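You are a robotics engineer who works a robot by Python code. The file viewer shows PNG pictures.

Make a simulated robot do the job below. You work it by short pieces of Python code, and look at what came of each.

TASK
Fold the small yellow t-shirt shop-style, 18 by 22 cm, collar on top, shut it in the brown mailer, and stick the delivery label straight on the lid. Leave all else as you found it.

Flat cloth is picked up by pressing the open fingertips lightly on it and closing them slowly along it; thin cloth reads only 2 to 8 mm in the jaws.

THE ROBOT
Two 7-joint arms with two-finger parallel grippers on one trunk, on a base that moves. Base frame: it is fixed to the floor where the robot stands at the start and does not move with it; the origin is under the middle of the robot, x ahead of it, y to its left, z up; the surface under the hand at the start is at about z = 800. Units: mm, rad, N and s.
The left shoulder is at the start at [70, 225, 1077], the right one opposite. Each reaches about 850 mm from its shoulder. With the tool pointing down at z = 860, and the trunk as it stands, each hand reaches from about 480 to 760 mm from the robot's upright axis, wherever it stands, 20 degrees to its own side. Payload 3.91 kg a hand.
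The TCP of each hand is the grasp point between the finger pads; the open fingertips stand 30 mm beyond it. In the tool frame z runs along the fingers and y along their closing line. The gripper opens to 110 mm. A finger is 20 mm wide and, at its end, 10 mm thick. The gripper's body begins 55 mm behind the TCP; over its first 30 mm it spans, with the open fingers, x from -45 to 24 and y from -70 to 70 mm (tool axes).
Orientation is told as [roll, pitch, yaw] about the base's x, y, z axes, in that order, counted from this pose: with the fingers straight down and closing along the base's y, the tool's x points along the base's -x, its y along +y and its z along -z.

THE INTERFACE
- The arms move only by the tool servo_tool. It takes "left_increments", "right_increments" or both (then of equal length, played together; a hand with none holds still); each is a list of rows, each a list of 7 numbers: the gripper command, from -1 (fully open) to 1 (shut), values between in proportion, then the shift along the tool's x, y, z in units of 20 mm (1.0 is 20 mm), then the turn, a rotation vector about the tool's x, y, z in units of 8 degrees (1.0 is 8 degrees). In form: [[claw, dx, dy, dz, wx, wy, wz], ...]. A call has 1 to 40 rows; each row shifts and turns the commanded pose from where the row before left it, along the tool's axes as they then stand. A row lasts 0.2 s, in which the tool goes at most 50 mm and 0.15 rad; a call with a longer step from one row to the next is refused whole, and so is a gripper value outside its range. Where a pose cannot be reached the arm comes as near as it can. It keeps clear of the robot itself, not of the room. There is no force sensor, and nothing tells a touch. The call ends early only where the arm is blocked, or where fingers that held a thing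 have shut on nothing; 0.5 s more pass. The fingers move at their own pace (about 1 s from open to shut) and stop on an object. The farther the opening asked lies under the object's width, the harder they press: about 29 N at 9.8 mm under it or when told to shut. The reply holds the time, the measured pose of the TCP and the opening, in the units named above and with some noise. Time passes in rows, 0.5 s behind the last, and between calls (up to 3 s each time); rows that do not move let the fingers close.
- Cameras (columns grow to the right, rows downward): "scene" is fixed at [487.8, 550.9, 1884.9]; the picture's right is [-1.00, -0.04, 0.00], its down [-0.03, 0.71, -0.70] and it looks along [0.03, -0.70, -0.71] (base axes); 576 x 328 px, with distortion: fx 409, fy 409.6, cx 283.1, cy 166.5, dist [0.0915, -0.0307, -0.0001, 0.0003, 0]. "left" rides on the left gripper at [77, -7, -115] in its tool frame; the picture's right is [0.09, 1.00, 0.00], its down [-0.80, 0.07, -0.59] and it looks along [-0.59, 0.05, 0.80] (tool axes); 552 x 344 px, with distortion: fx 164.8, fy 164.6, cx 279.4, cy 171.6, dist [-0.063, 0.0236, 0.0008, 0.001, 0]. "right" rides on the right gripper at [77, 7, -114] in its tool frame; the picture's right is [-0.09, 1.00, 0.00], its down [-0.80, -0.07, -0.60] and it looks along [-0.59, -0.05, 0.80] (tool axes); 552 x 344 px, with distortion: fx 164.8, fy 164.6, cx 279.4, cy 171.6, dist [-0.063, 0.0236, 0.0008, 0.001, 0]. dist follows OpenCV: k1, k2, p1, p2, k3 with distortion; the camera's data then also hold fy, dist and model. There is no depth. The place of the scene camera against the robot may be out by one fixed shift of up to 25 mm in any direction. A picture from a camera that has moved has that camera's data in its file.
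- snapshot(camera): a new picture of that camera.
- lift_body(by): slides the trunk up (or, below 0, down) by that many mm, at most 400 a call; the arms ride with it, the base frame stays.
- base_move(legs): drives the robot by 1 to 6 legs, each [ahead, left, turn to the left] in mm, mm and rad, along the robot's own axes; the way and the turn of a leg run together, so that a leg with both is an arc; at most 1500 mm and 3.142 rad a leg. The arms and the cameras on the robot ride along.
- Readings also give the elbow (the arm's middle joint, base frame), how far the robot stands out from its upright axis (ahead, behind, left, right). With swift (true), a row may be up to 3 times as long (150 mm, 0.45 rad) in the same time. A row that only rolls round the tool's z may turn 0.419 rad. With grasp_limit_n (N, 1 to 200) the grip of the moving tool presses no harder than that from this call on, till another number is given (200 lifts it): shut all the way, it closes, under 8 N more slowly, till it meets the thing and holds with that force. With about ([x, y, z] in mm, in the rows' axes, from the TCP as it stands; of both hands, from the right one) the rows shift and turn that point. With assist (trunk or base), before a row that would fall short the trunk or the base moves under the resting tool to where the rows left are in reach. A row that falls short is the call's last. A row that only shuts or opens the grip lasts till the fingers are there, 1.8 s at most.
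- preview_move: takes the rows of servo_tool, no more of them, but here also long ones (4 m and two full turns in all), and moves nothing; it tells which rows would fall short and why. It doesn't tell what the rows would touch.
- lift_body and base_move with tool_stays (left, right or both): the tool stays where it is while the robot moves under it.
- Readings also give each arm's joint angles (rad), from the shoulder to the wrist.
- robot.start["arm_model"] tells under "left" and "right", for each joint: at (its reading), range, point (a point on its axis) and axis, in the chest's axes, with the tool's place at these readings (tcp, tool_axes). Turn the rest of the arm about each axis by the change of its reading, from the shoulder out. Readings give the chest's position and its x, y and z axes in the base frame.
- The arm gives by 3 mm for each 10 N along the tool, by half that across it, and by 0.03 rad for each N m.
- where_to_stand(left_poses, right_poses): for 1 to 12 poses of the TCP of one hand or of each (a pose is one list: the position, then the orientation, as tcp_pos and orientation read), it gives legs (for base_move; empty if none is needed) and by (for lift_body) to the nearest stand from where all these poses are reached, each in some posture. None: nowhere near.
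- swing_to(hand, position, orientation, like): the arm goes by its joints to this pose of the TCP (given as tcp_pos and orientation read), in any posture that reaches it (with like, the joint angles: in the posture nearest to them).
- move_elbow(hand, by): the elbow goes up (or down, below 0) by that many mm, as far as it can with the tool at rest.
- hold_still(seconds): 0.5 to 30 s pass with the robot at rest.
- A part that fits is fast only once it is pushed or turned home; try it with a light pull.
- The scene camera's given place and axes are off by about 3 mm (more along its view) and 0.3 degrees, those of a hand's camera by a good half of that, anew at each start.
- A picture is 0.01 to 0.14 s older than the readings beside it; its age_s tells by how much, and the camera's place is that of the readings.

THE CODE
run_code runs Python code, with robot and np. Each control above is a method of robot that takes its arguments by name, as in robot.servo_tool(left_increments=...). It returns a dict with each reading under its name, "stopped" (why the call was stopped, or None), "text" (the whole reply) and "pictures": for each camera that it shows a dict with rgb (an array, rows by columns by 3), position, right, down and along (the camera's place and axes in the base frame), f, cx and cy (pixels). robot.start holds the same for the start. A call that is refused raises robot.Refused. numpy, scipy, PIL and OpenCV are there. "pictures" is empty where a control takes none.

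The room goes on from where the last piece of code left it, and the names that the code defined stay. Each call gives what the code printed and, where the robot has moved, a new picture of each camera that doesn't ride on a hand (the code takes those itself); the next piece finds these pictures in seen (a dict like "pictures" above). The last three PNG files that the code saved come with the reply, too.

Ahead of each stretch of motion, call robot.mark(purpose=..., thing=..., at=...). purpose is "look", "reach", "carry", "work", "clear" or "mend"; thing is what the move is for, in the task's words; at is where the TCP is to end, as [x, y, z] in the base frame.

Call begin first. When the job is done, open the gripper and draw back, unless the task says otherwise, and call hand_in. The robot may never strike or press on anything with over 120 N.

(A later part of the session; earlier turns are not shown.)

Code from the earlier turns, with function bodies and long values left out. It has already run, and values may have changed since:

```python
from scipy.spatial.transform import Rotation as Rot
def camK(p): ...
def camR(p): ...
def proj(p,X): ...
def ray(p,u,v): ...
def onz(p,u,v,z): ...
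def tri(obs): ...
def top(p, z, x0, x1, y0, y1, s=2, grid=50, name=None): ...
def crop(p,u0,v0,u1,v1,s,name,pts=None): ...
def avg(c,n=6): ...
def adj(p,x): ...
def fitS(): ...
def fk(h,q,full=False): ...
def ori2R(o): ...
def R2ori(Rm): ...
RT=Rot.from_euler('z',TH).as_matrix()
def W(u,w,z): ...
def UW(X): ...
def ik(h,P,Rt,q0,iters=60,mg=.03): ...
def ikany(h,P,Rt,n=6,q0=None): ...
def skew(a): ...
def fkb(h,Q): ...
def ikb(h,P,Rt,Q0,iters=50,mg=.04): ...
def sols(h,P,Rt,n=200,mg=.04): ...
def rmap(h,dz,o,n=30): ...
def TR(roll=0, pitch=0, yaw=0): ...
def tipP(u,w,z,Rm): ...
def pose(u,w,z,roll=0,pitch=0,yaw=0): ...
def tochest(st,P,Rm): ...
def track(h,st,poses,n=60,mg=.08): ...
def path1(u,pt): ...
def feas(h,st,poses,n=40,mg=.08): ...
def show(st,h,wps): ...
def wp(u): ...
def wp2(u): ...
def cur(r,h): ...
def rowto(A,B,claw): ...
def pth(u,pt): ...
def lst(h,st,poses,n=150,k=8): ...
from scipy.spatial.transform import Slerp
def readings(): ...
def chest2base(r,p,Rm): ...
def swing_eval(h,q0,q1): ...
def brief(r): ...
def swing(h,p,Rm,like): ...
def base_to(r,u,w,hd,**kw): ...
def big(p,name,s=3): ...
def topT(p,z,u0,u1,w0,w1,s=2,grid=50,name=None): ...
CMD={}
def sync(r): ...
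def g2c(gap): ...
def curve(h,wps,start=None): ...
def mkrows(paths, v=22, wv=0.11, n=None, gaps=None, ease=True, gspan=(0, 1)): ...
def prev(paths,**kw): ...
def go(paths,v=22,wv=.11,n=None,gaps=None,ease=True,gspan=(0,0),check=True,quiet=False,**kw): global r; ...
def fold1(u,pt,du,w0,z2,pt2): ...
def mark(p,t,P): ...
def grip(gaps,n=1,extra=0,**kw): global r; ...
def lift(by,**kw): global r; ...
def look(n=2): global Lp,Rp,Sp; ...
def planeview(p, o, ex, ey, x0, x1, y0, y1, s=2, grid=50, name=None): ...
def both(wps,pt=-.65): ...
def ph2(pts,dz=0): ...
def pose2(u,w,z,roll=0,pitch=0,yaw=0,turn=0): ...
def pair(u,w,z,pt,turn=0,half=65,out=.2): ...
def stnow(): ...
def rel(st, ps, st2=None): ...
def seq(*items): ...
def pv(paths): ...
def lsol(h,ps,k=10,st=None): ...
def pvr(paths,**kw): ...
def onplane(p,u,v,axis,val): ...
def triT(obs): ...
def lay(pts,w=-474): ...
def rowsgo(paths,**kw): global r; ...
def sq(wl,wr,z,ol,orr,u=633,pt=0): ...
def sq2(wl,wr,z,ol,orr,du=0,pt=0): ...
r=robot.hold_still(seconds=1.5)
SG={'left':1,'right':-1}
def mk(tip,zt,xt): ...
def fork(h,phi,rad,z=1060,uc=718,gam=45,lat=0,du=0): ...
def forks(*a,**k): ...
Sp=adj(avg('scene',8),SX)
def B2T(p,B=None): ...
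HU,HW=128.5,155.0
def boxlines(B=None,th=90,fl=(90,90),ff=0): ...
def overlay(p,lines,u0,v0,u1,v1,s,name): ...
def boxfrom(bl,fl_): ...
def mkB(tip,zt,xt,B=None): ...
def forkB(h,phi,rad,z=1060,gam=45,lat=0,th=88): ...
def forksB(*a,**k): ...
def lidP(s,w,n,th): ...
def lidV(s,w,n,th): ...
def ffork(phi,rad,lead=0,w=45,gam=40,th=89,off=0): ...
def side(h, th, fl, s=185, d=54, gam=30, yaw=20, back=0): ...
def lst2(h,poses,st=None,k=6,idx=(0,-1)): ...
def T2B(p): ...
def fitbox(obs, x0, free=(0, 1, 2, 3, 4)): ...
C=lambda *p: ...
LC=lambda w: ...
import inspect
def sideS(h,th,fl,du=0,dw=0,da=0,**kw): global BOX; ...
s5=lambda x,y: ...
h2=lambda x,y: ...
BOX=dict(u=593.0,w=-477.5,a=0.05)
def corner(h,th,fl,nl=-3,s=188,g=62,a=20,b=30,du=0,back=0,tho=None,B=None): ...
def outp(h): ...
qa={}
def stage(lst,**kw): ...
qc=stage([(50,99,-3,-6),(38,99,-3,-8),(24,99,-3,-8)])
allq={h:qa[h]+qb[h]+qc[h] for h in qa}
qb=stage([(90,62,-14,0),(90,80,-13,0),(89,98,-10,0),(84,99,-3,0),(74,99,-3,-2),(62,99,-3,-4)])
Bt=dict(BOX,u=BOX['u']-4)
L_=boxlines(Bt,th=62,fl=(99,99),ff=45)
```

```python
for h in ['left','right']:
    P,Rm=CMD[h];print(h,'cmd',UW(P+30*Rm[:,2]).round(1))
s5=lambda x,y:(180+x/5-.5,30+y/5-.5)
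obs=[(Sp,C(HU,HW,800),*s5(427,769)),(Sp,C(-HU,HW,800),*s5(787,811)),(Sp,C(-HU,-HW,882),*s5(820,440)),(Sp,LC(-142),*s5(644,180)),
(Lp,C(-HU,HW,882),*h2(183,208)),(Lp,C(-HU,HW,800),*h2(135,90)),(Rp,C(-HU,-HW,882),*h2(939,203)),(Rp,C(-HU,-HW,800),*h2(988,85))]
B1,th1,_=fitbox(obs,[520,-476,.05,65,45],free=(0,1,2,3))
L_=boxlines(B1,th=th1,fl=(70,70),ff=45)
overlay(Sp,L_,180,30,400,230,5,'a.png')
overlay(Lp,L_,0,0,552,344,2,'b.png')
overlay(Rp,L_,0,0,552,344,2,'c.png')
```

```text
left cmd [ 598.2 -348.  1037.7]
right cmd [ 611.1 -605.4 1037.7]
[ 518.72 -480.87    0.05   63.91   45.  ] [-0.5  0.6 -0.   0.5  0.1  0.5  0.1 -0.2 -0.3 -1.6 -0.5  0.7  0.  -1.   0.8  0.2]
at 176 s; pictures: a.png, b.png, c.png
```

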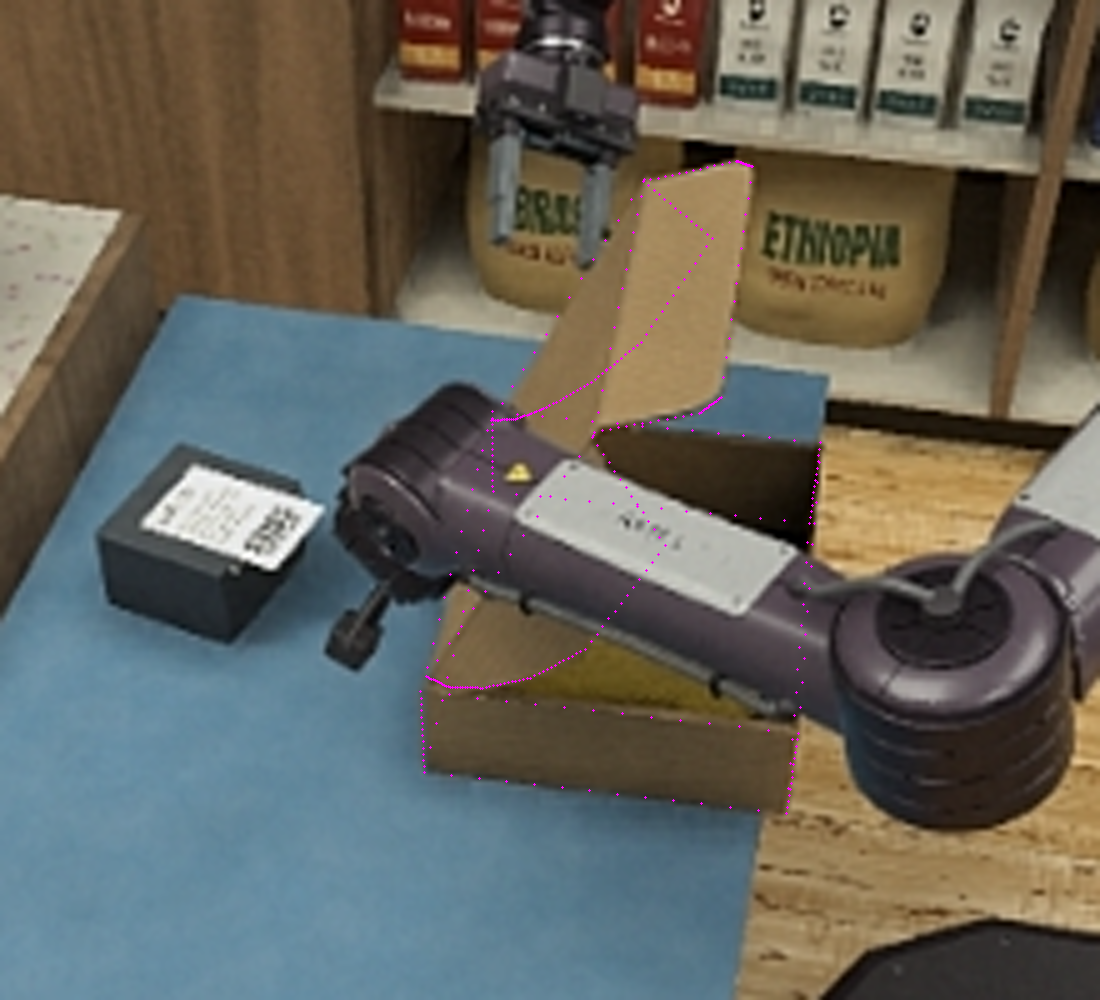

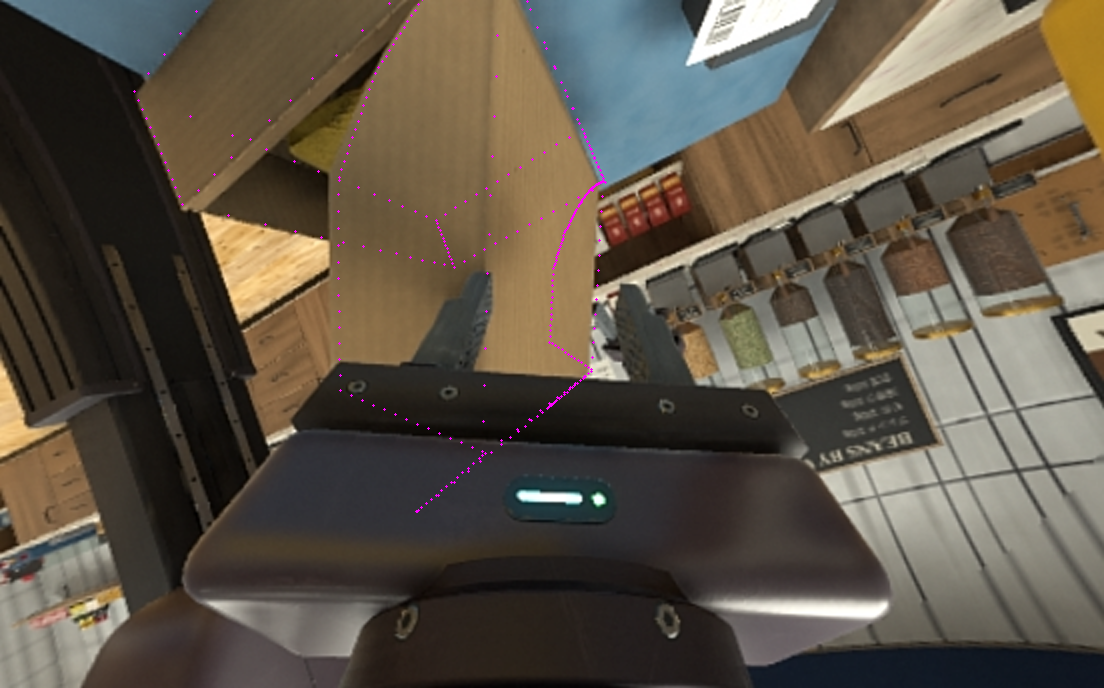

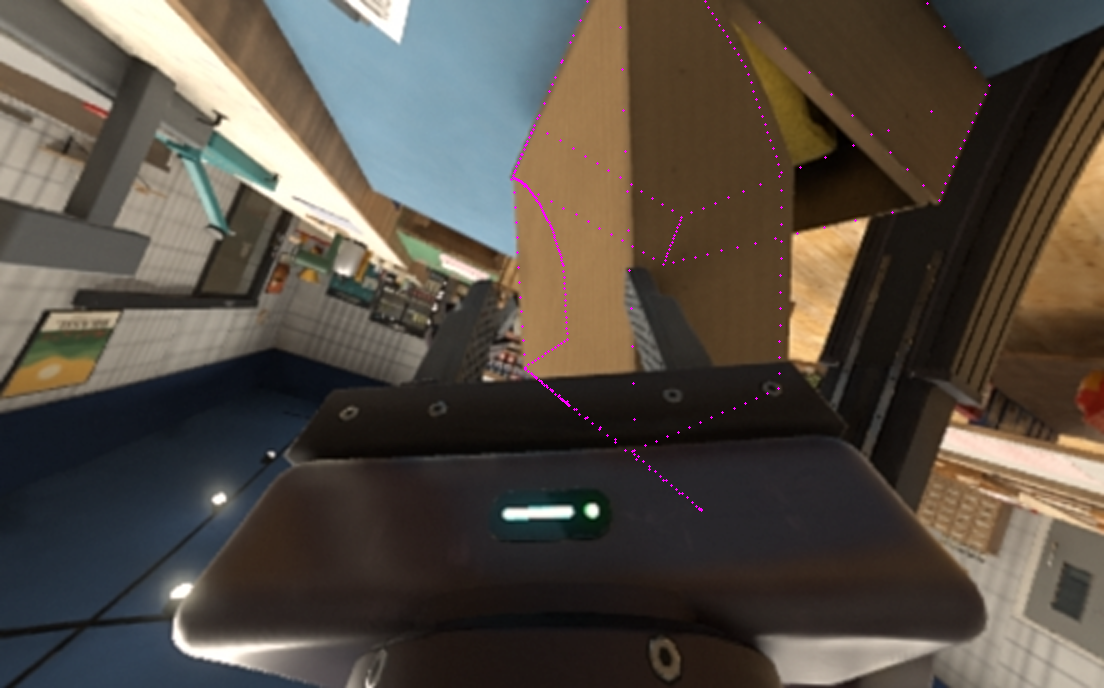

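```python
BOX=dict(u=518.7,w=-480.5,a=0.05)
def inlid(Pb,th):
    p=T2B(UW(Pb))-[127,0,884];t=np.radians(th)
    return np.array([p@[-np.cos(t),0,np.sin(t)],p[1],p@[-np.sin(t),0,-np.cos(t)]])
for h in ['left','right']:
    P,Rm=cur(r,h);Pc,Rc=CMD[h];g=r[h+'_finger_gap']
    print(h,'dP',UW(P)-UW(Pc),'tool',Rc.T@(P-Pc),'dR',Rot.from_matrix(Rc.T@Rm).as_rotvec().round(3))
    for sy in (1,-1):
        print('  finger',sy,[inlid(P+Rm@[x,sy*(g/2+t),30],63.9).round(0) for x in(-10,10) for t in (0,10)])
crop(Lp,190,90,340,200,7,'b.png');crop(Rp,220,90,370,200,7,'c.png')
crop(Sp,255,140,325,190,12,'a.png')
```

```text
left dP [2.08 5.79 7.76] tool [-1.32  3.45 -9.19] dR [ 0.   -0.   -0.01]
  finger 1 [array([171., 119., -63.]), array([172., 115., -72.]), array([154., 128., -67.]), array([154., 125., -76.])]
  finger -1 [array([170., 140.,  -6.]), array([170., 143.,   4.]), array([153., 149., -10.]), array([152., 153.,  -0.])]
right dP [ 0.78 -3.79  9.06] tool [-4.07 -3.18 -8.39] dR [-0.01 -0.01  0.01]
  finger 1 [array([ 172., -139.,   -4.]), array([ 172., -142.,    5.]), array([ 155., -148.,   -8.]), array([ 155., -152.,    1.])]
  finger -1 [array([ 173., -118.,  -62.]), array([ 174., -114.,  -71.]), array([ 156., -127.,  -66.]), array([ 156., -124.,  -75.])]
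at 176 s; pictures: b.png, c.png, a.png
```

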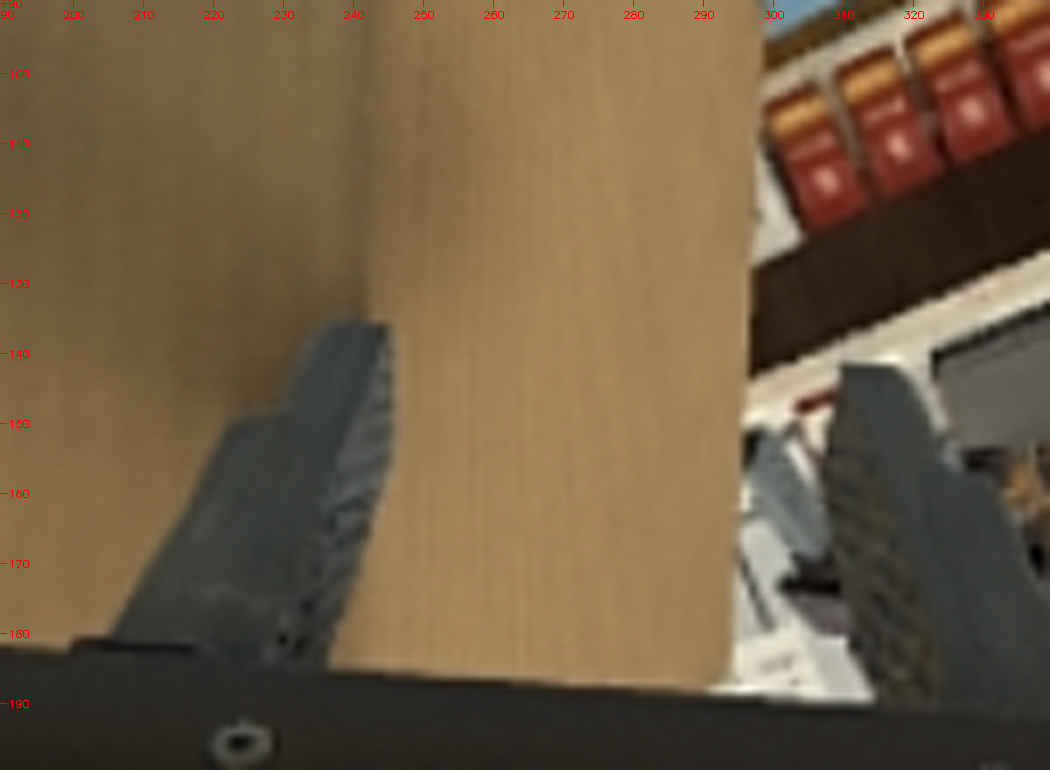

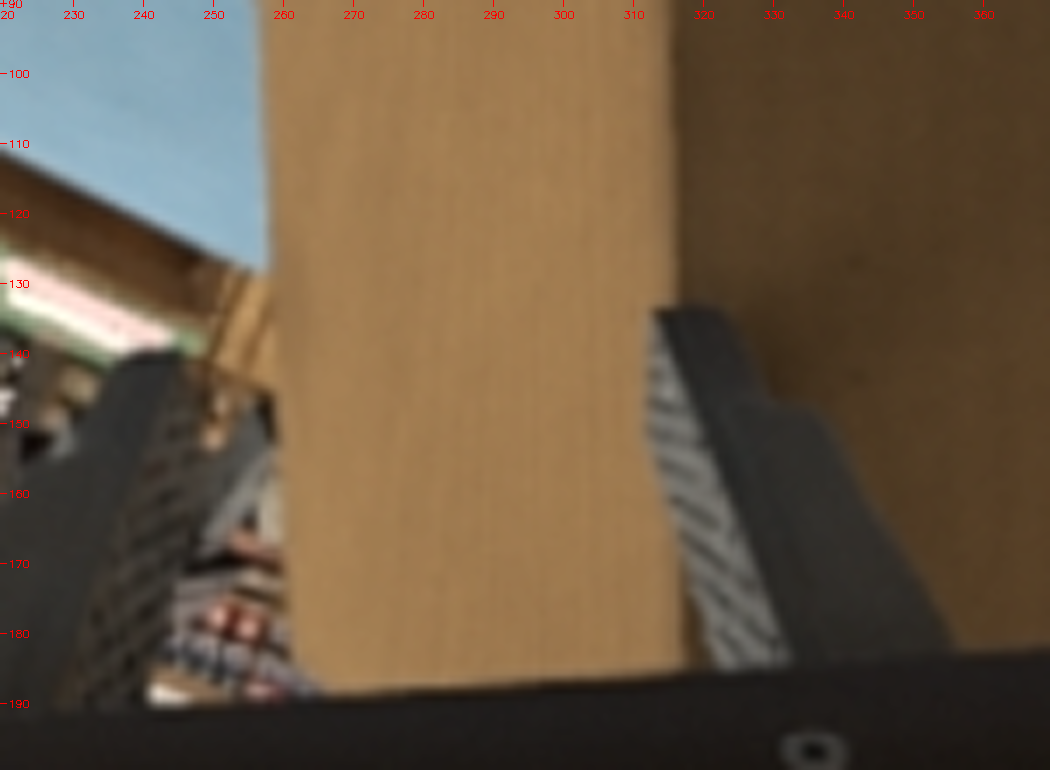

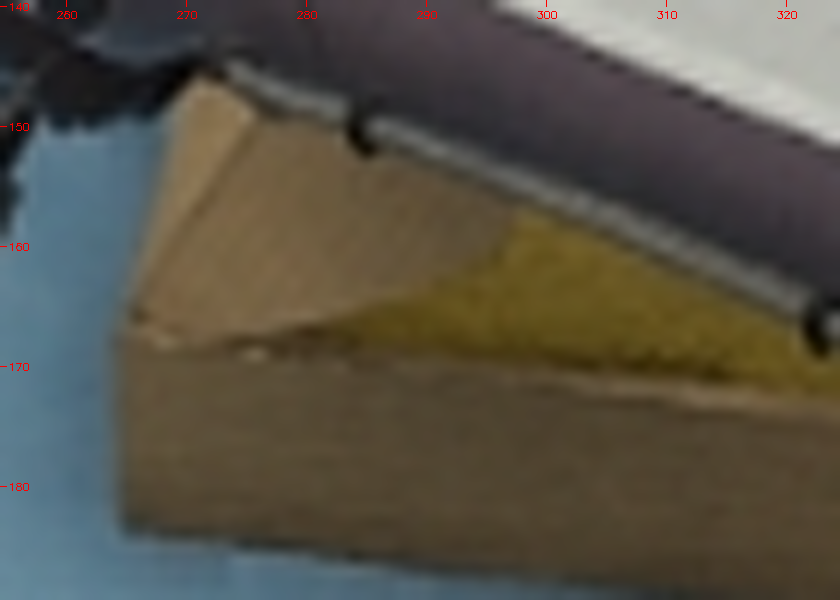

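```python
def swp(h,th,a,win,n=45,s=195,b=30,g=62,tho=None,B=None):
    # flap finger's innermost tip corner at lateral place win; tip centre at n, s
    A=np.radians(a);bb=np.radians(b);sg=SG[h];tho=th if tho is None else tho
    prot=5*abs(np.sin(A))+10*abs(np.cos(A))*np.sin(bb)
    tipf=lidP(s,sg*(win+prot),n,th)
    y=lidV(0,sg*np.sin(A),np.cos(A),tho);d=lidV(0,-sg*np.cos(A),np.sin(A),tho);e=lidV(1,0,0,tho)
    return mkB(tipf-(g/2+5)*y,d*np.cos(bb)-e*np.sin(bb),-d*np.sin(bb)-e*np.cos(bb),B)
HS=['left','right']
def offs(h,d,base=None):
    P,Rm=base or CMD[h];return (P+RT@Rot.from_euler('z',BOX['a']).as_matrix()@np.array(d,float),Rm)
qr={h:[offs(h,[8,SG[h]*14,16]),swp(h,80,8,190,n=55,s=185,tho=72),swp(h,88,-35,215,n=50),swp(h,88,-82,205,n=42)] for h in HS}
print(pvr(qr,v=24,wv=.13))
qp={h:[swp(h,88,-82,142,n=42)] for h in HS}
qs={h:[swp(h,88,a,w_,n=n_) for a,w_,n_ in [(-60,142,44),(-30,142,48),(0,141,51),(18,137,52)]] for h in HS}
print(pvr({h:qr[h]+qp[h]+qs[h] for h in HS},v=40,wv=.14))
for h in HS:
    for P,Rm in qr[h]: print(h,T2B(UW(P+30*Rm[:,2])).round(0))
```

```text
every row is in reach
every row is in reach
left [  94.  142. 1054.]
left [  75.  191. 1068.]
left [ 100.  243. 1078.]
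left [  83.  246. 1078.]
right [  94. -143. 1054.]
right [  75. -191. 1068.]
right [ 100. -243. 1078.]
right [  83. -246. 1078.]
at 176 s; pictures: scene
```

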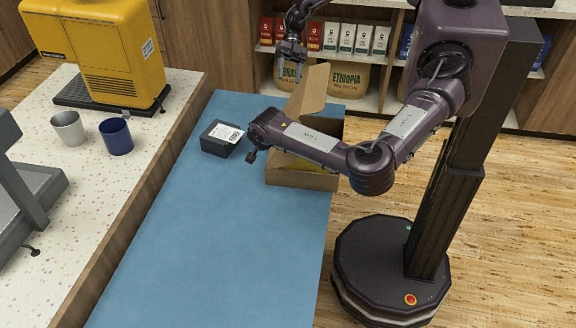

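```python
qr={h:[offs(h,[8,SG[h]*14,16]),swp(h,85,5,192,n=45,s=186,tho=73),swp(h,88,-38,208,n=45),swp(h,88,-82,203,n=42)] for h in HS}
mark('mend','mailer side flaps',qr['right'][-1][0])
go(qr,v=22,wv=.13)
look(2)
L_=boxlines(BOX,th=88,fl=(60,60),ff=45)
overlay(Sp,L_,180,30,400,230,5,'a.png')
overlay(Lp,L_,0,0,552,344,2,'b.png')
overlay(Rp,L_,0,0,552,344,2,'c.png')
```

```text
t 181.1 stopped None
 left tip(uwz) [ 590.2 -231.9 1077.7] ori [ 0.01 -1.08 -0.1 ] gap 62.3 q [ 0.66  1.52 -1.32  2.43  0.26 -0.81  1.31]
 right tip(uwz) [ 612.9 -719.6 1076.9] ori [-0.01 -1.08  0.2 ] gap 62.3 q [ 1.11  1.57 -1.69  2.35  0.1  -0.62  1.4 ]
 base uw [ 101.4 -472.7] hd 0.001 chest z 1334.2
at 181 s; pictures: scene, a.png, b.png, c.png
```

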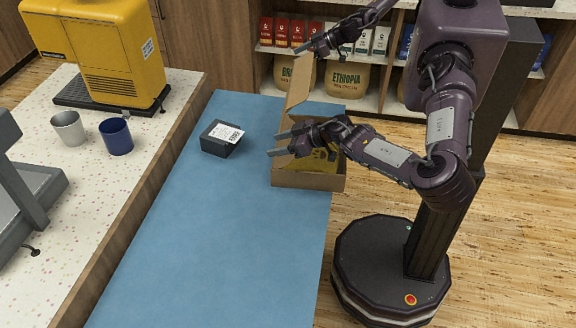

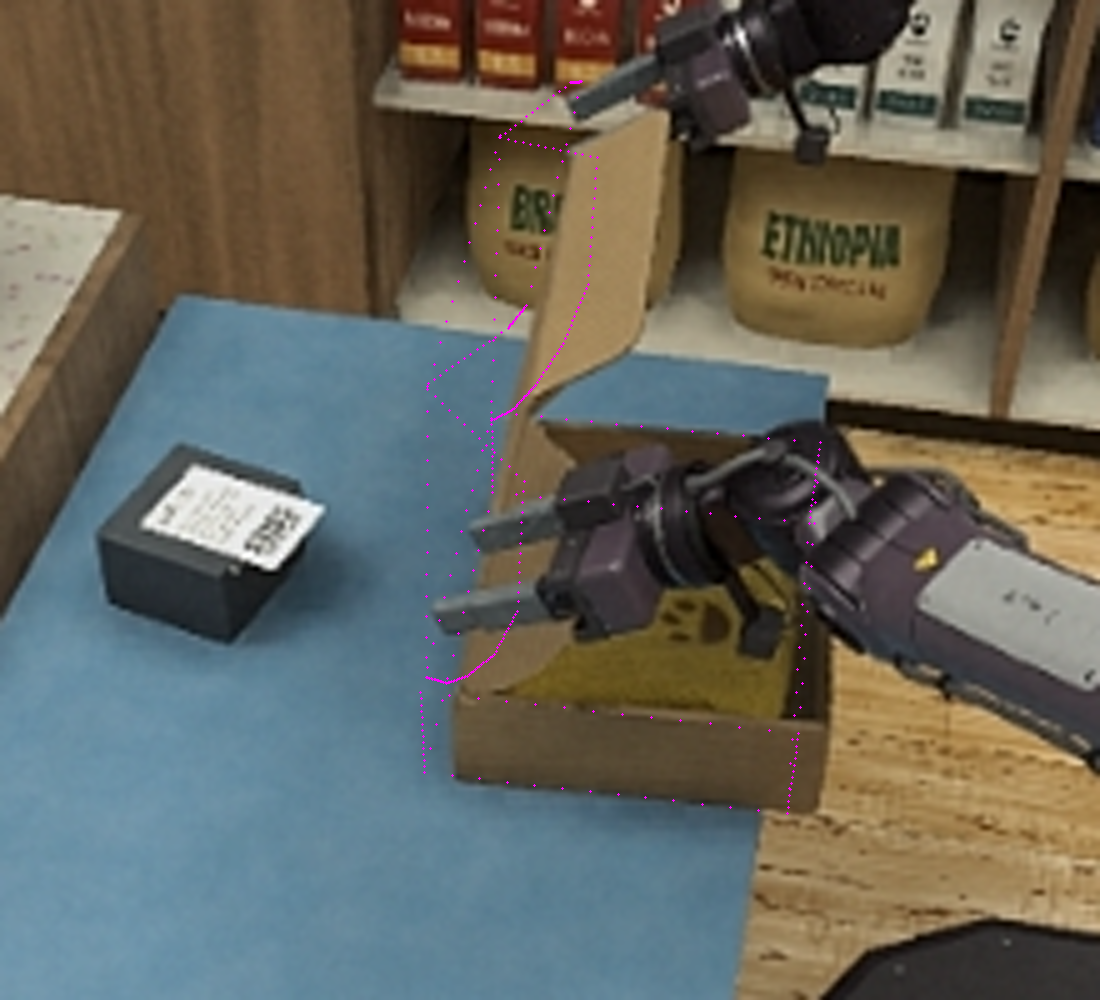

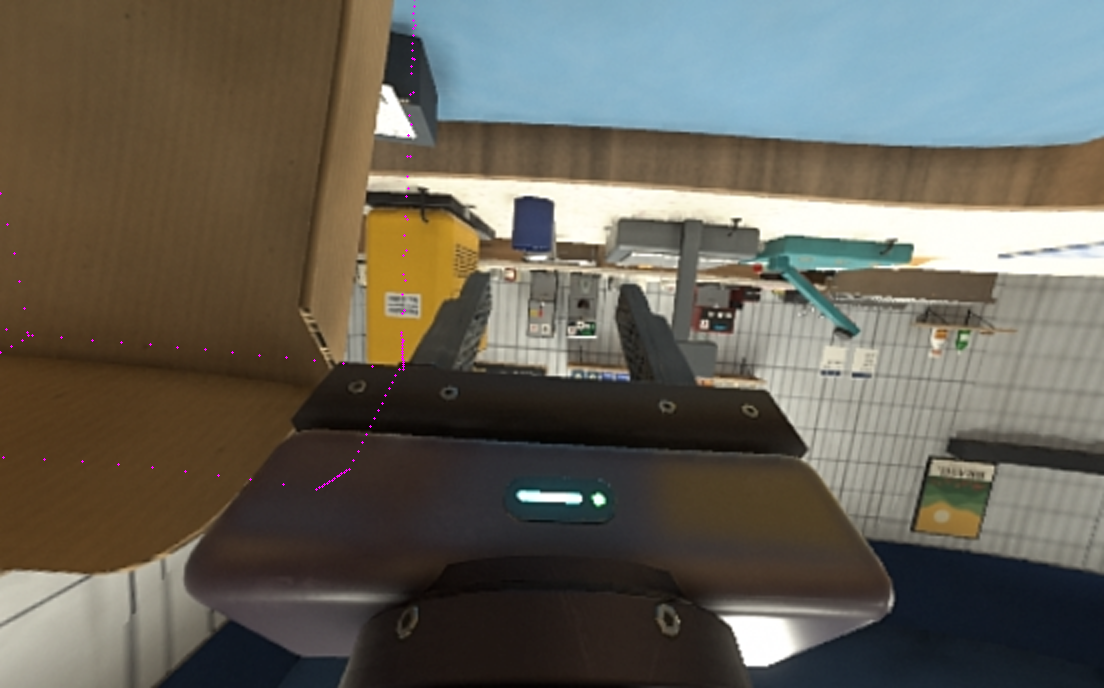

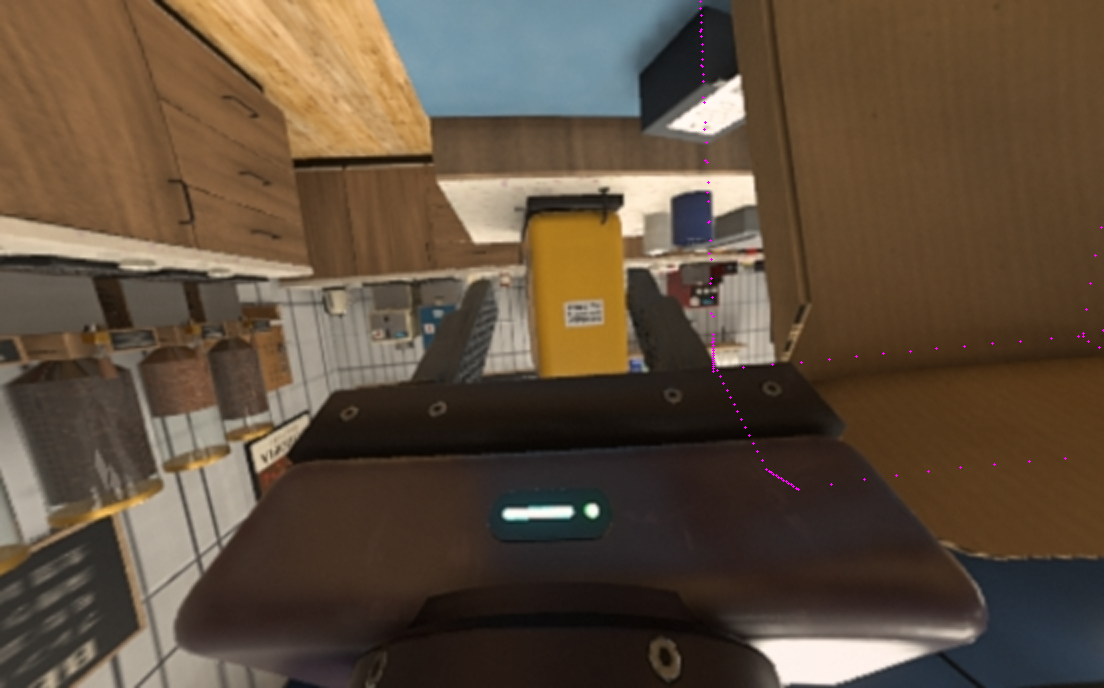

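```python
DF=lambda sg,s,d,i:(lambda th,ff:lidP(s,sg*(142+d*np.cos(np.radians(ff))),d*np.sin(np.radians(ff)),th))
obs=[(Sp,C(HU,HW,800),*s5(455,775)),(Sp,C(-HU,HW,800),*s5(818,812)),(Sp,C(HU,-HW,882),*s5(527,420)),(Sp,LC(-142),*s5(569,152)),(Sp,LC(142),*s5(522,398)),
(Lp,DF(1,217,75,0),*h2(303,308)),(Rp,DF(-1,217,75,0),*h2(808,303))]
obs=[o for i,o in enumerate(obs) if i!=2]
B1,th1,fl1=fitbox(obs,[497,-476,.05,80,60])
L_=boxlines(B1,th=th1,fl=(fl1,fl1),ff=45)
overlay(Sp,L_,180,30,400,230,5,'a.png')
overlay(Lp,L_,0,0,552,344,2,'b.png')
overlay(Rp,L_,0,0,552,344,2,'c.png')
for h in HS:
    P,Rm=cur(r,h);Pc,Rc=CMD[h];print(h,(Rc.T@(P-Pc)).round(1))
```

```text
[ 501.59 -478.19    0.07   79.54   61.24] [-0.7  1.5 -0.3  1.1  0.5 -0.3 -0.3  1.5 -0.1 -1.6 -0.1  2.1]
left [-0.4  0.4  0.4]
right [ 0.9  0.9 -0.5]
at 181 s; pictures: a.png, b.png, c.png
```

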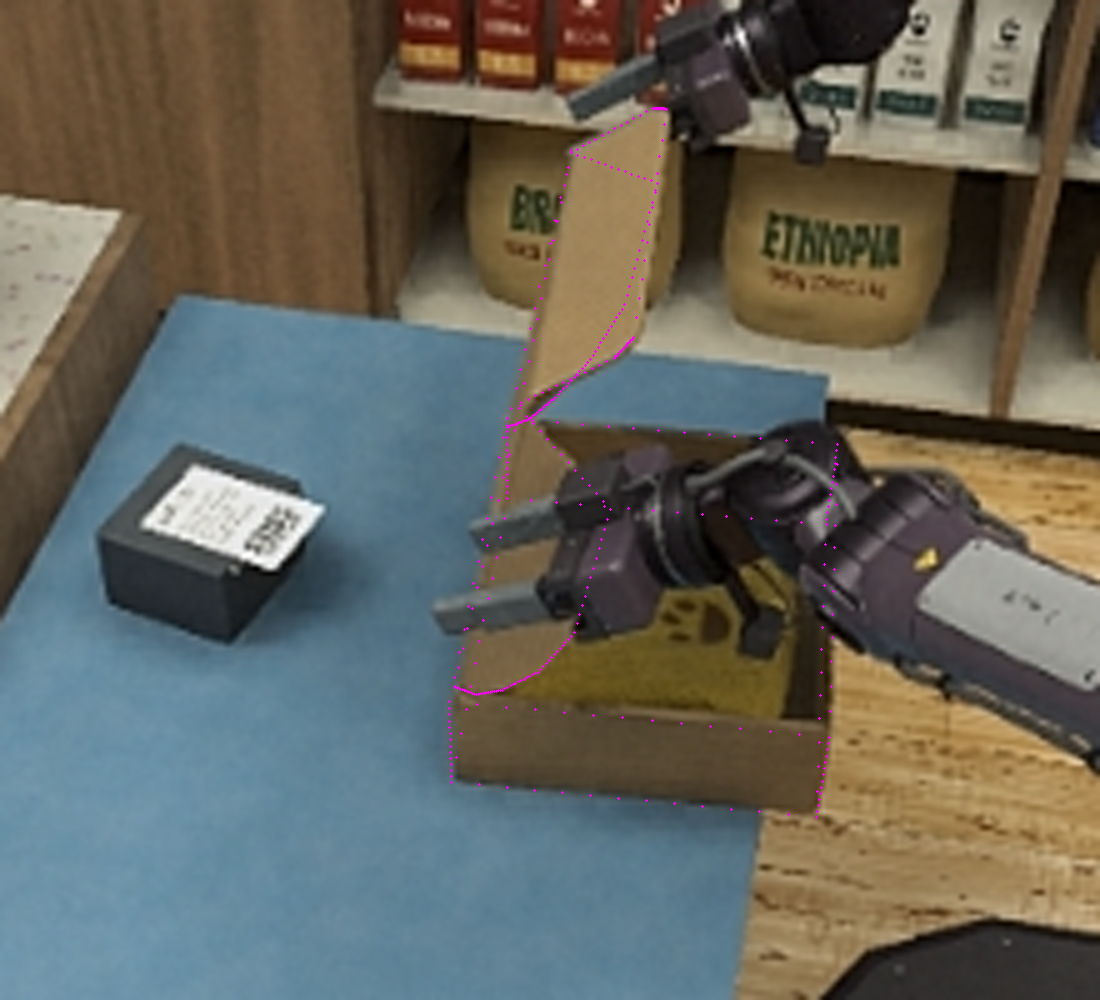

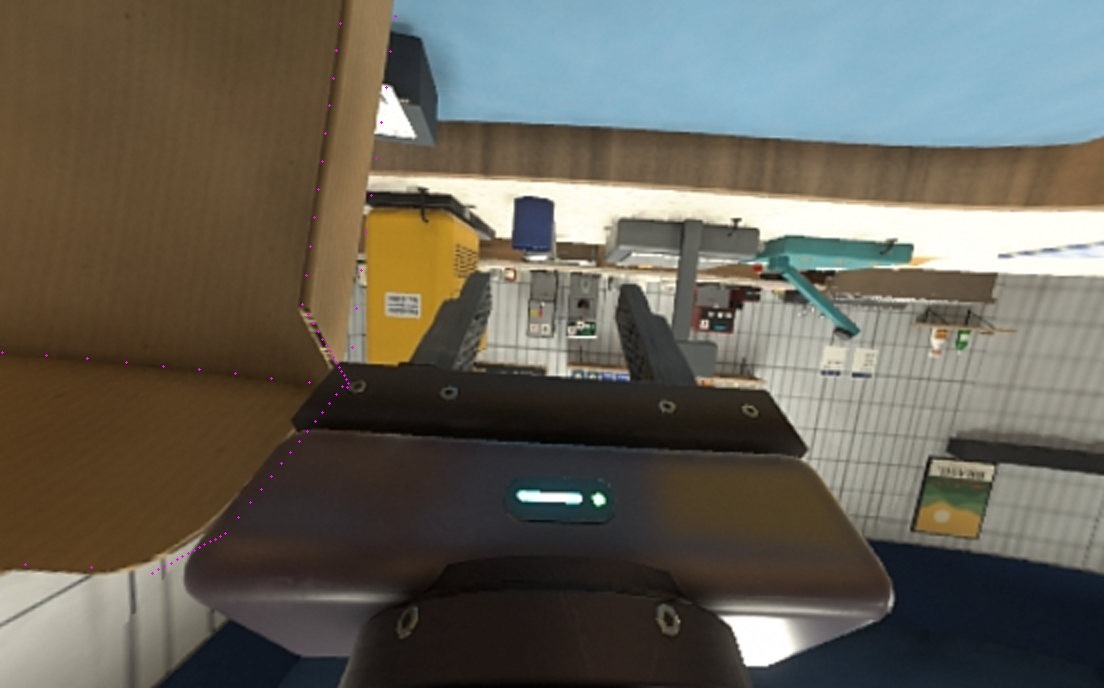

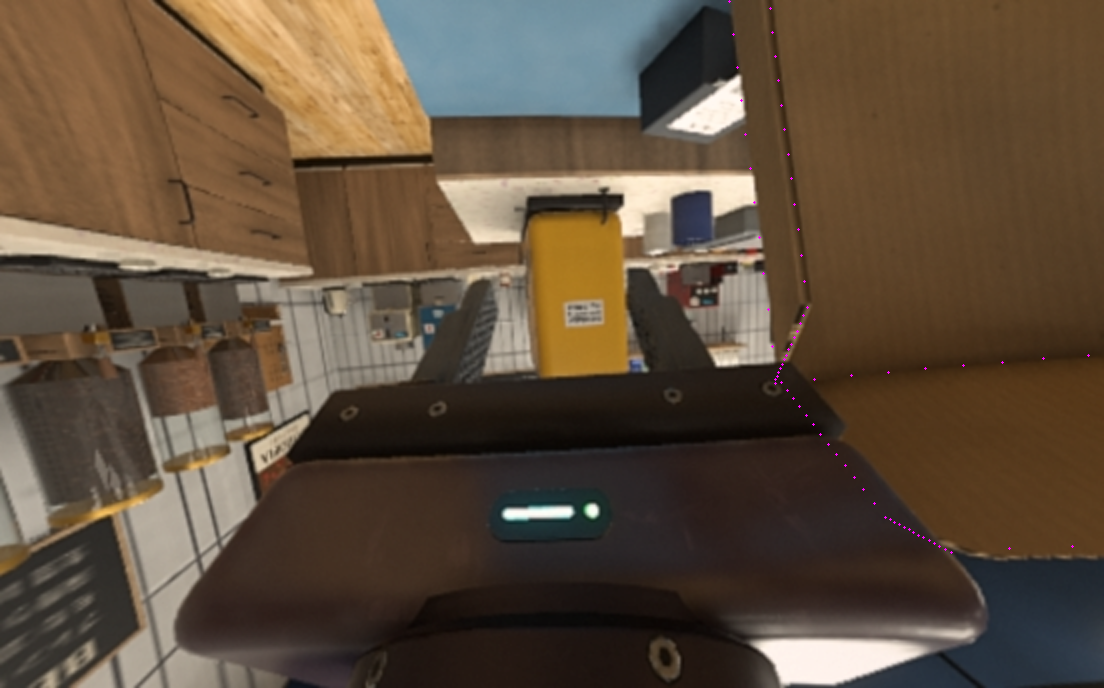

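```python
BOX=dict(u=500.5,w=-478.0,a=0.065)
def wallp(h,x,win,z,a=-55,b=35,g=62,B=None):
    return swp(h,90,a,win,n=127-x,s=z-884,b=b,g=g,B=B)
def handpts(h,ps,g=62):
    P,Rm=ps;pts=[]
    for sy in (1,-1):
        for zz,t in [(30,10),(15,11),(0,16),(-25,18),(-55,20)]:
            for x in (-10,10):
                for tt in (0,t): pts.append([x,sy*(g/2+tt),zz])
    for x in np.linspace(-45,24,5):
        for y in np.linspace(-70,70,9):
            for zz in (-55,-85): pts.append([x,y,zz])
    for dx in(-20,20):
        for dy in(-20,20):
            for dz in(-20,20): pts.append([77+dx,(-7 if h=='left' else 7)+dy,-115+dz])
    return (P+np.array(pts)@Rm.T)@RT
def boxpts(B,th,fl,ff):
    out=[]
    for l in boxlines(B,th=th,fl=(fl,fl),ff=ff): out.append(np.linspace(l[0],l[1],max(2,int(np.linalg.norm(l[1]-l[0])/3))))
    return np.vstack(out)
from scipy.spatial import cKDTree
def clr(paths,B,th,fl,ff,g=62,n=6):
    T=cKDTree(boxpts(B,th,fl,ff))
    for h in paths:
        A=CMD[h];o=[]
        for Bp in paths[h]:
            sl=Slerp([0,1],Rot.from_matrix([A[1],Bp[1]]))
            for f in np.linspace(0,1,n)[:-1]: o.append(T.query(handpts(h,(A[0]+(Bp[0]-A[0])*f,sl(f).as_matrix()),g))[0].min())
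            A=Bp
        o.append(T.query(handpts(h,A,g))[0].min());print(h,np.round(o).astype(int))
qw={h:[wallp(h,50,225,1020,a=-72,b=32),wallp(h,10,195,900),wallp(h,0,168,853)] for h in HS}
clr(qw,BOX,79.5,61,45)
B2=dict(u=590,w=-478,a=0.0)
qw2={h:[wallp(h,0,151.5,852)] for h in HS};qw3={h:[wallp(h,0,151.5,852,B=B2)] for h in HS}
print(pvr({h:qw[h]+qw2[h]+qw3[h] for h in HS},v=30,wv=.13))
big(Sp,'a.png',2)
```

```text
left [18 25 32 39 43 49 41 35 38 50 48 38 30 24 22 22]
right [25 31 37 42 45 49 41 35 38 50 48 38 30 24 22 22]
every row is in reach
at 181 s; pictures: scene, a.png
```

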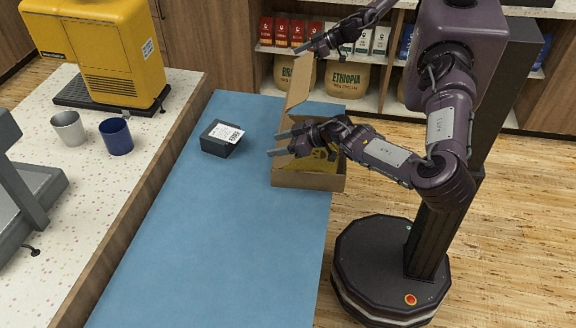

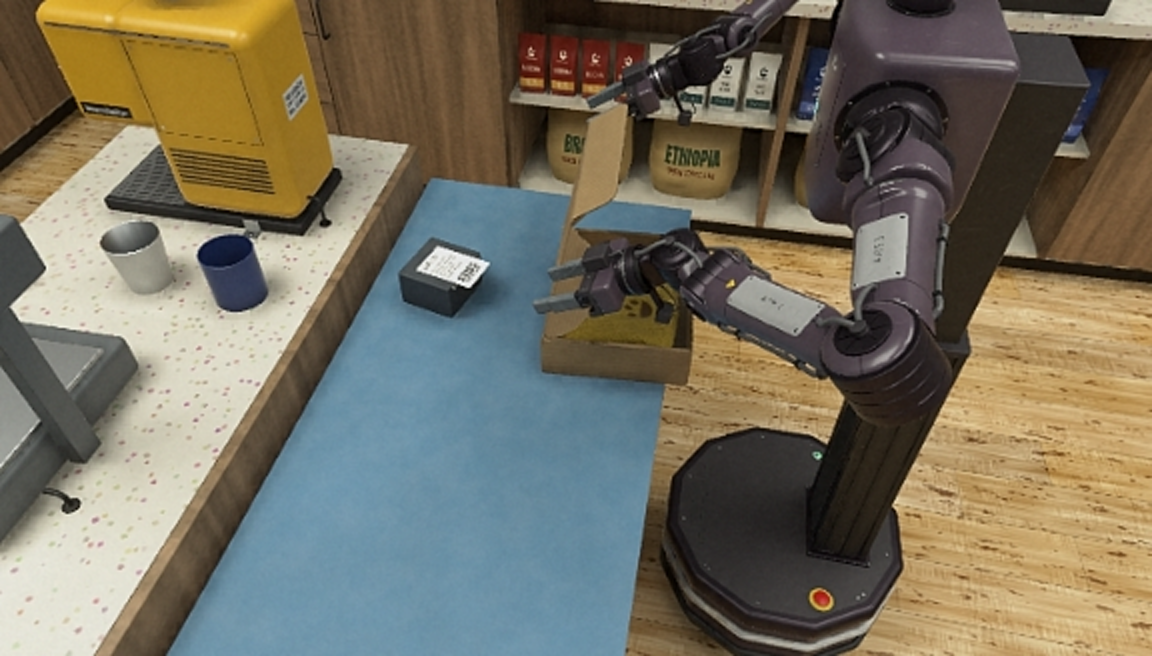

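```python
qq={h:qw[h]+[wallp(h,0,152.5,852)] for h in HS}
mark('mend','mailer',qq['right'][-1][0])
go(qq,v=26,wv=.12)
def dev():
    for h in HS:
        P,Rm=cur(r,h);Pc,Rc=CMD[h];print(h,'tool',(Rc.T@(P-Pc)).round(1),'table',(UW(P)-UW(Pc)).round(1))
dev();look(2)
L_=boxlines(BOX,th=79.5,fl=(61,61),ff=45)
overlay(Lp,L_,0,0,552,344,2,'b.png')
overlay(Rp,L_,0,0,552,344,2,'c.png')
```

```text
t 183.8 stopped None
 left tip(uwz) [ 509.  -285.8  851.6] ori [ 0.   -0.96 -0.54] gap 61.9 q [ 0.45  1.22 -1.64  1.95  0.48 -0.22  0.92]
 right tip(uwz) [ 532.4 -666.6  851.2] ori [ 0.   -0.96  0.67] gap 61.9 q [ 0.86  1.21 -2.01  1.86  0.43 -0.09  1.03]
 base uw [ 101.4 -472.7] hd 0.001 chest z 1334.3
left tool [ 0.8  1.6 -0.4] table [ 0.1  1.8 -0.4]
right tool [ 1.4 -0.1 -0.6] table [-1.  -0.9 -0.8]
at 184 s; pictures: scene, b.png, c.png
```

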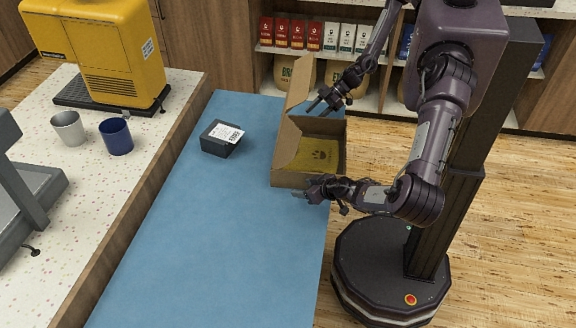

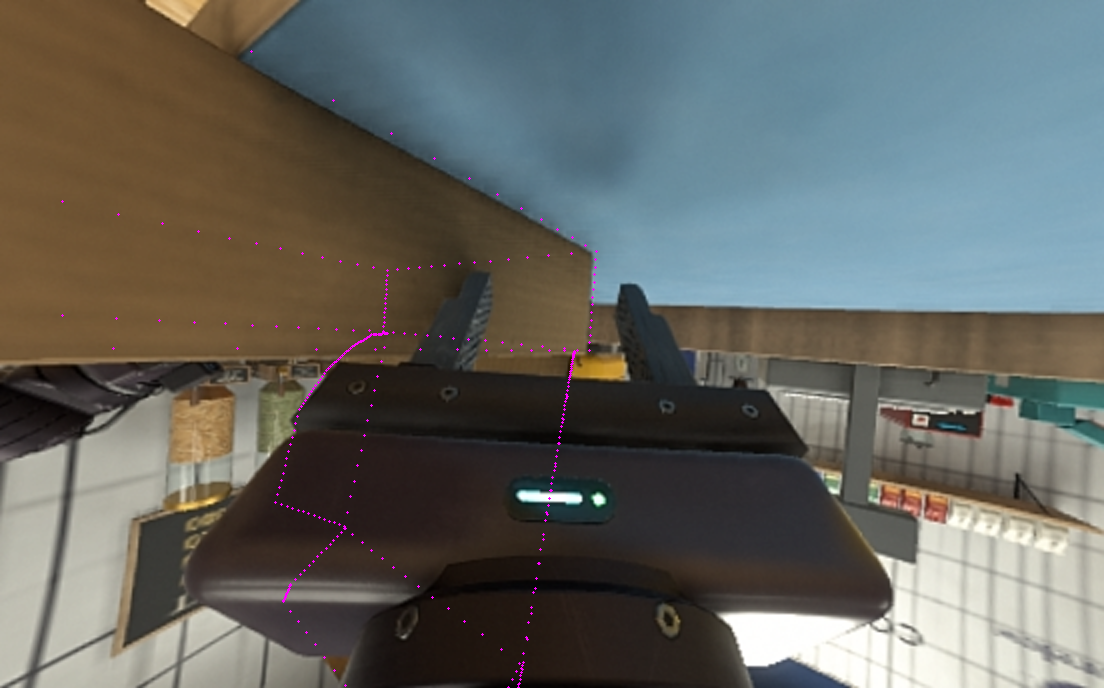

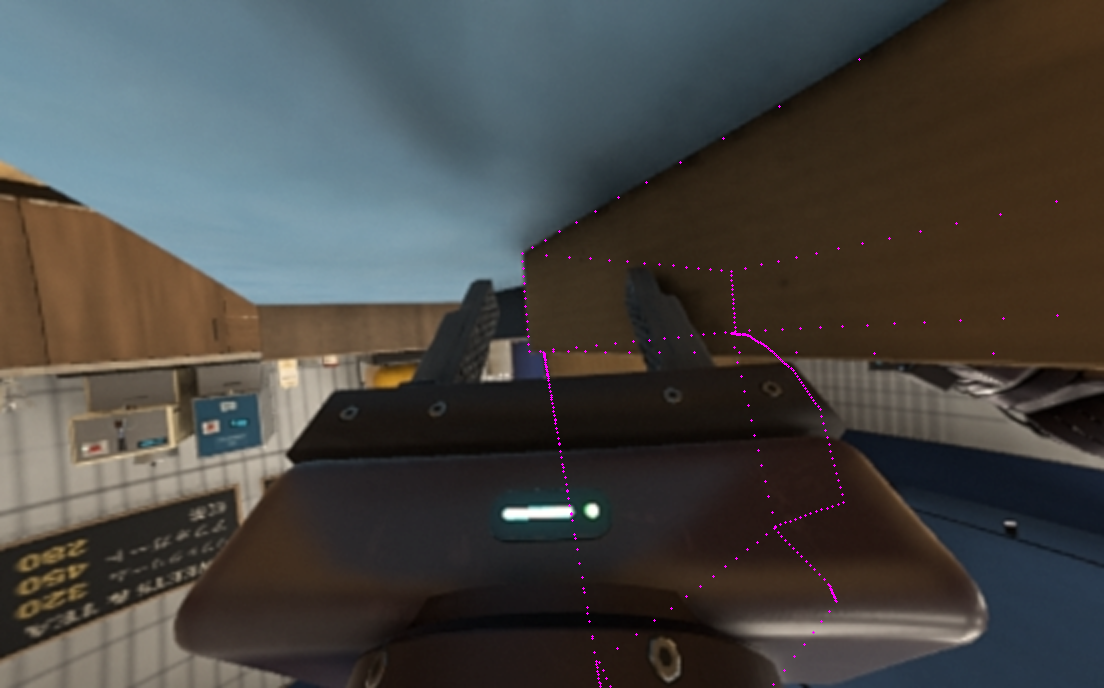

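```python
B2=dict(u=585,w=-476,a=0.0)
qq={h:[wallp(h,0,152,852,B=B2)] for h in HS}
mark('carry','mailer',qq['right'][-1][0]+W(0,270,0))
go(qq,v=18,wv=.1)
dev();BOX=dict(B2);look(2)
overlay(Sp,boxlines(BOX,th=79.5,fl=(61,61),ff=45),180,30,400,230,5,'a.png')
```

```text
t 185.8 stopped None
 left tip(uwz) [ 605.8 -284.8  851.5] ori [ 0.01 -0.96 -0.61] gap 61.9 q [ 0.6   1.1  -1.52  1.73  0.18 -0.13  1.04]
 right tip(uwz) [ 603.9 -665.9  851.5] ori [-0.   -0.96  0.62] gap 61.9 q [ 0.92  1.1  -1.94  1.72  0.32 -0.13  1.17]
 base uw [ 101.4 -472.7] hd 0.001 chest z 1335.4
left tool [ 1.   1.8 -0.7] table [ 0.1  2.2 -0.4]
right tool [ 1.4  0.1 -1.4] table [-1.6 -1.  -0.4]
at 186 s; pictures: scene, a.png
```

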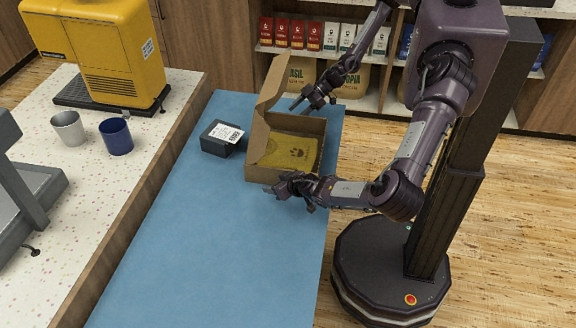

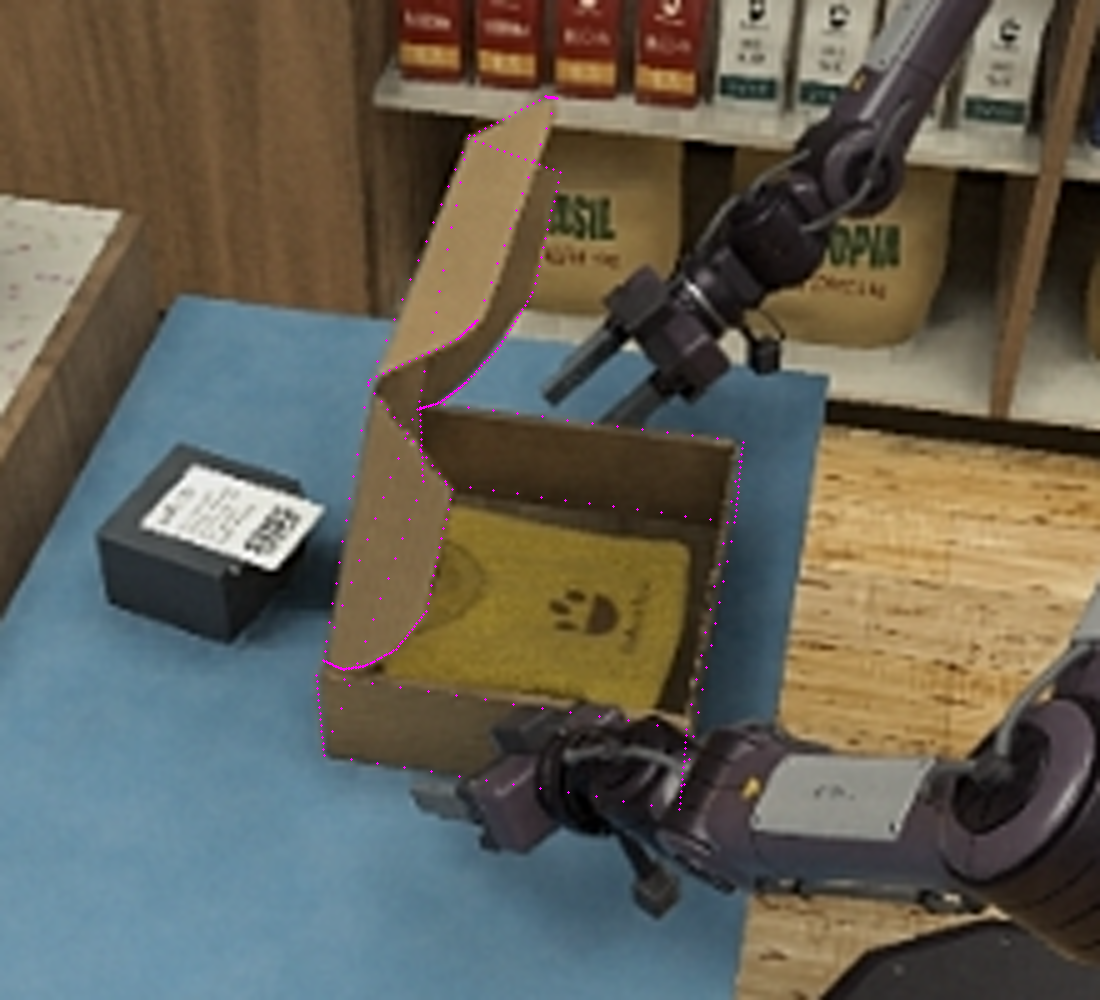

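```python
def ride(b0,z0):
    b1=r['robot x, y, heading'];Rz=Rot.from_euler('z',b1[2]-b0[2]).as_matrix()
    for h in HS:
        P,Rm=CMD[h];CMD[h]=(Rz@(P-[b0[0],b0[1],0])+[b1[0],b1[1],0],Rz@Rm)
b0=np.array(r['robot x, y, heading']);z0=r['chest position'][2]
r=base_to(r,101.4,-203,0.0)
print(r['text'][:200]);ride(b0,z0);dev();look(2)
tl=UW(cur(r,'left')[0]);tr=UW(cur(r,'right')[0]);print(tl,tr)
BOX=dict(u=585+stnow()[0]-101.4,w=(tl[1]+tr[1])/2-.5,a=stnow()[2]);print(BOX)
L_=boxlines(BOX,th=79.5,fl=(61,61),ff=45)
overlay(Sp,L_,180,60,400,260,5,'a.png')
overlay(Lp,L_,0,0,552,344,2,'b.png')
overlay(Rp,L_,0,0,552,344,2,'c.png')
```

```text
t 195.7 stopped None
 left tip(uwz) [605.4 -15.8 851.6] ori [ 0.01 -0.96 -0.61] gap 61.9 q [ 0.6   1.1  -1.52  1.73  0.18 -0.13  1.04]
 right tip(uwz) [ 603.3 -396.9  851.5] ori [-0.   -0.95  0.61] gap 61.6 q [ 0.92  1.1  -1.94  1.73  0.32 -0.14  1.17]
 base uw [  98.7 -204. ] hd 0.004 chest z 1335.4
t: 195.7
left_tcp_pos: [578.2, -90.4, 868.9]
left_orientation: [0.009, -0.958, -0.766]
left_finger_gap: 61.9
left_joint angles: [0.6, 1.098, -1.518, 1.73, 0.183, -0.129, 1.037]
left_elbow: [297.0, 239
left tool [-0.8  2.5  1.7] table [ 3.   1.  -0.3]
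right tool [ 1.1 -1.4 -0.9] table [-0.3 -2.  -0.4]
[585.22  -1.9  868.9 ] [ 583.15 -410.82  868.8 ]
{'u': np.float64(582.295635915687), 'w': np.float64(-206.85996474847514), 'a': np.float64(0.003843644923506667)}
at 196 s; pictures: scene, a.png, b.png, c.png
```

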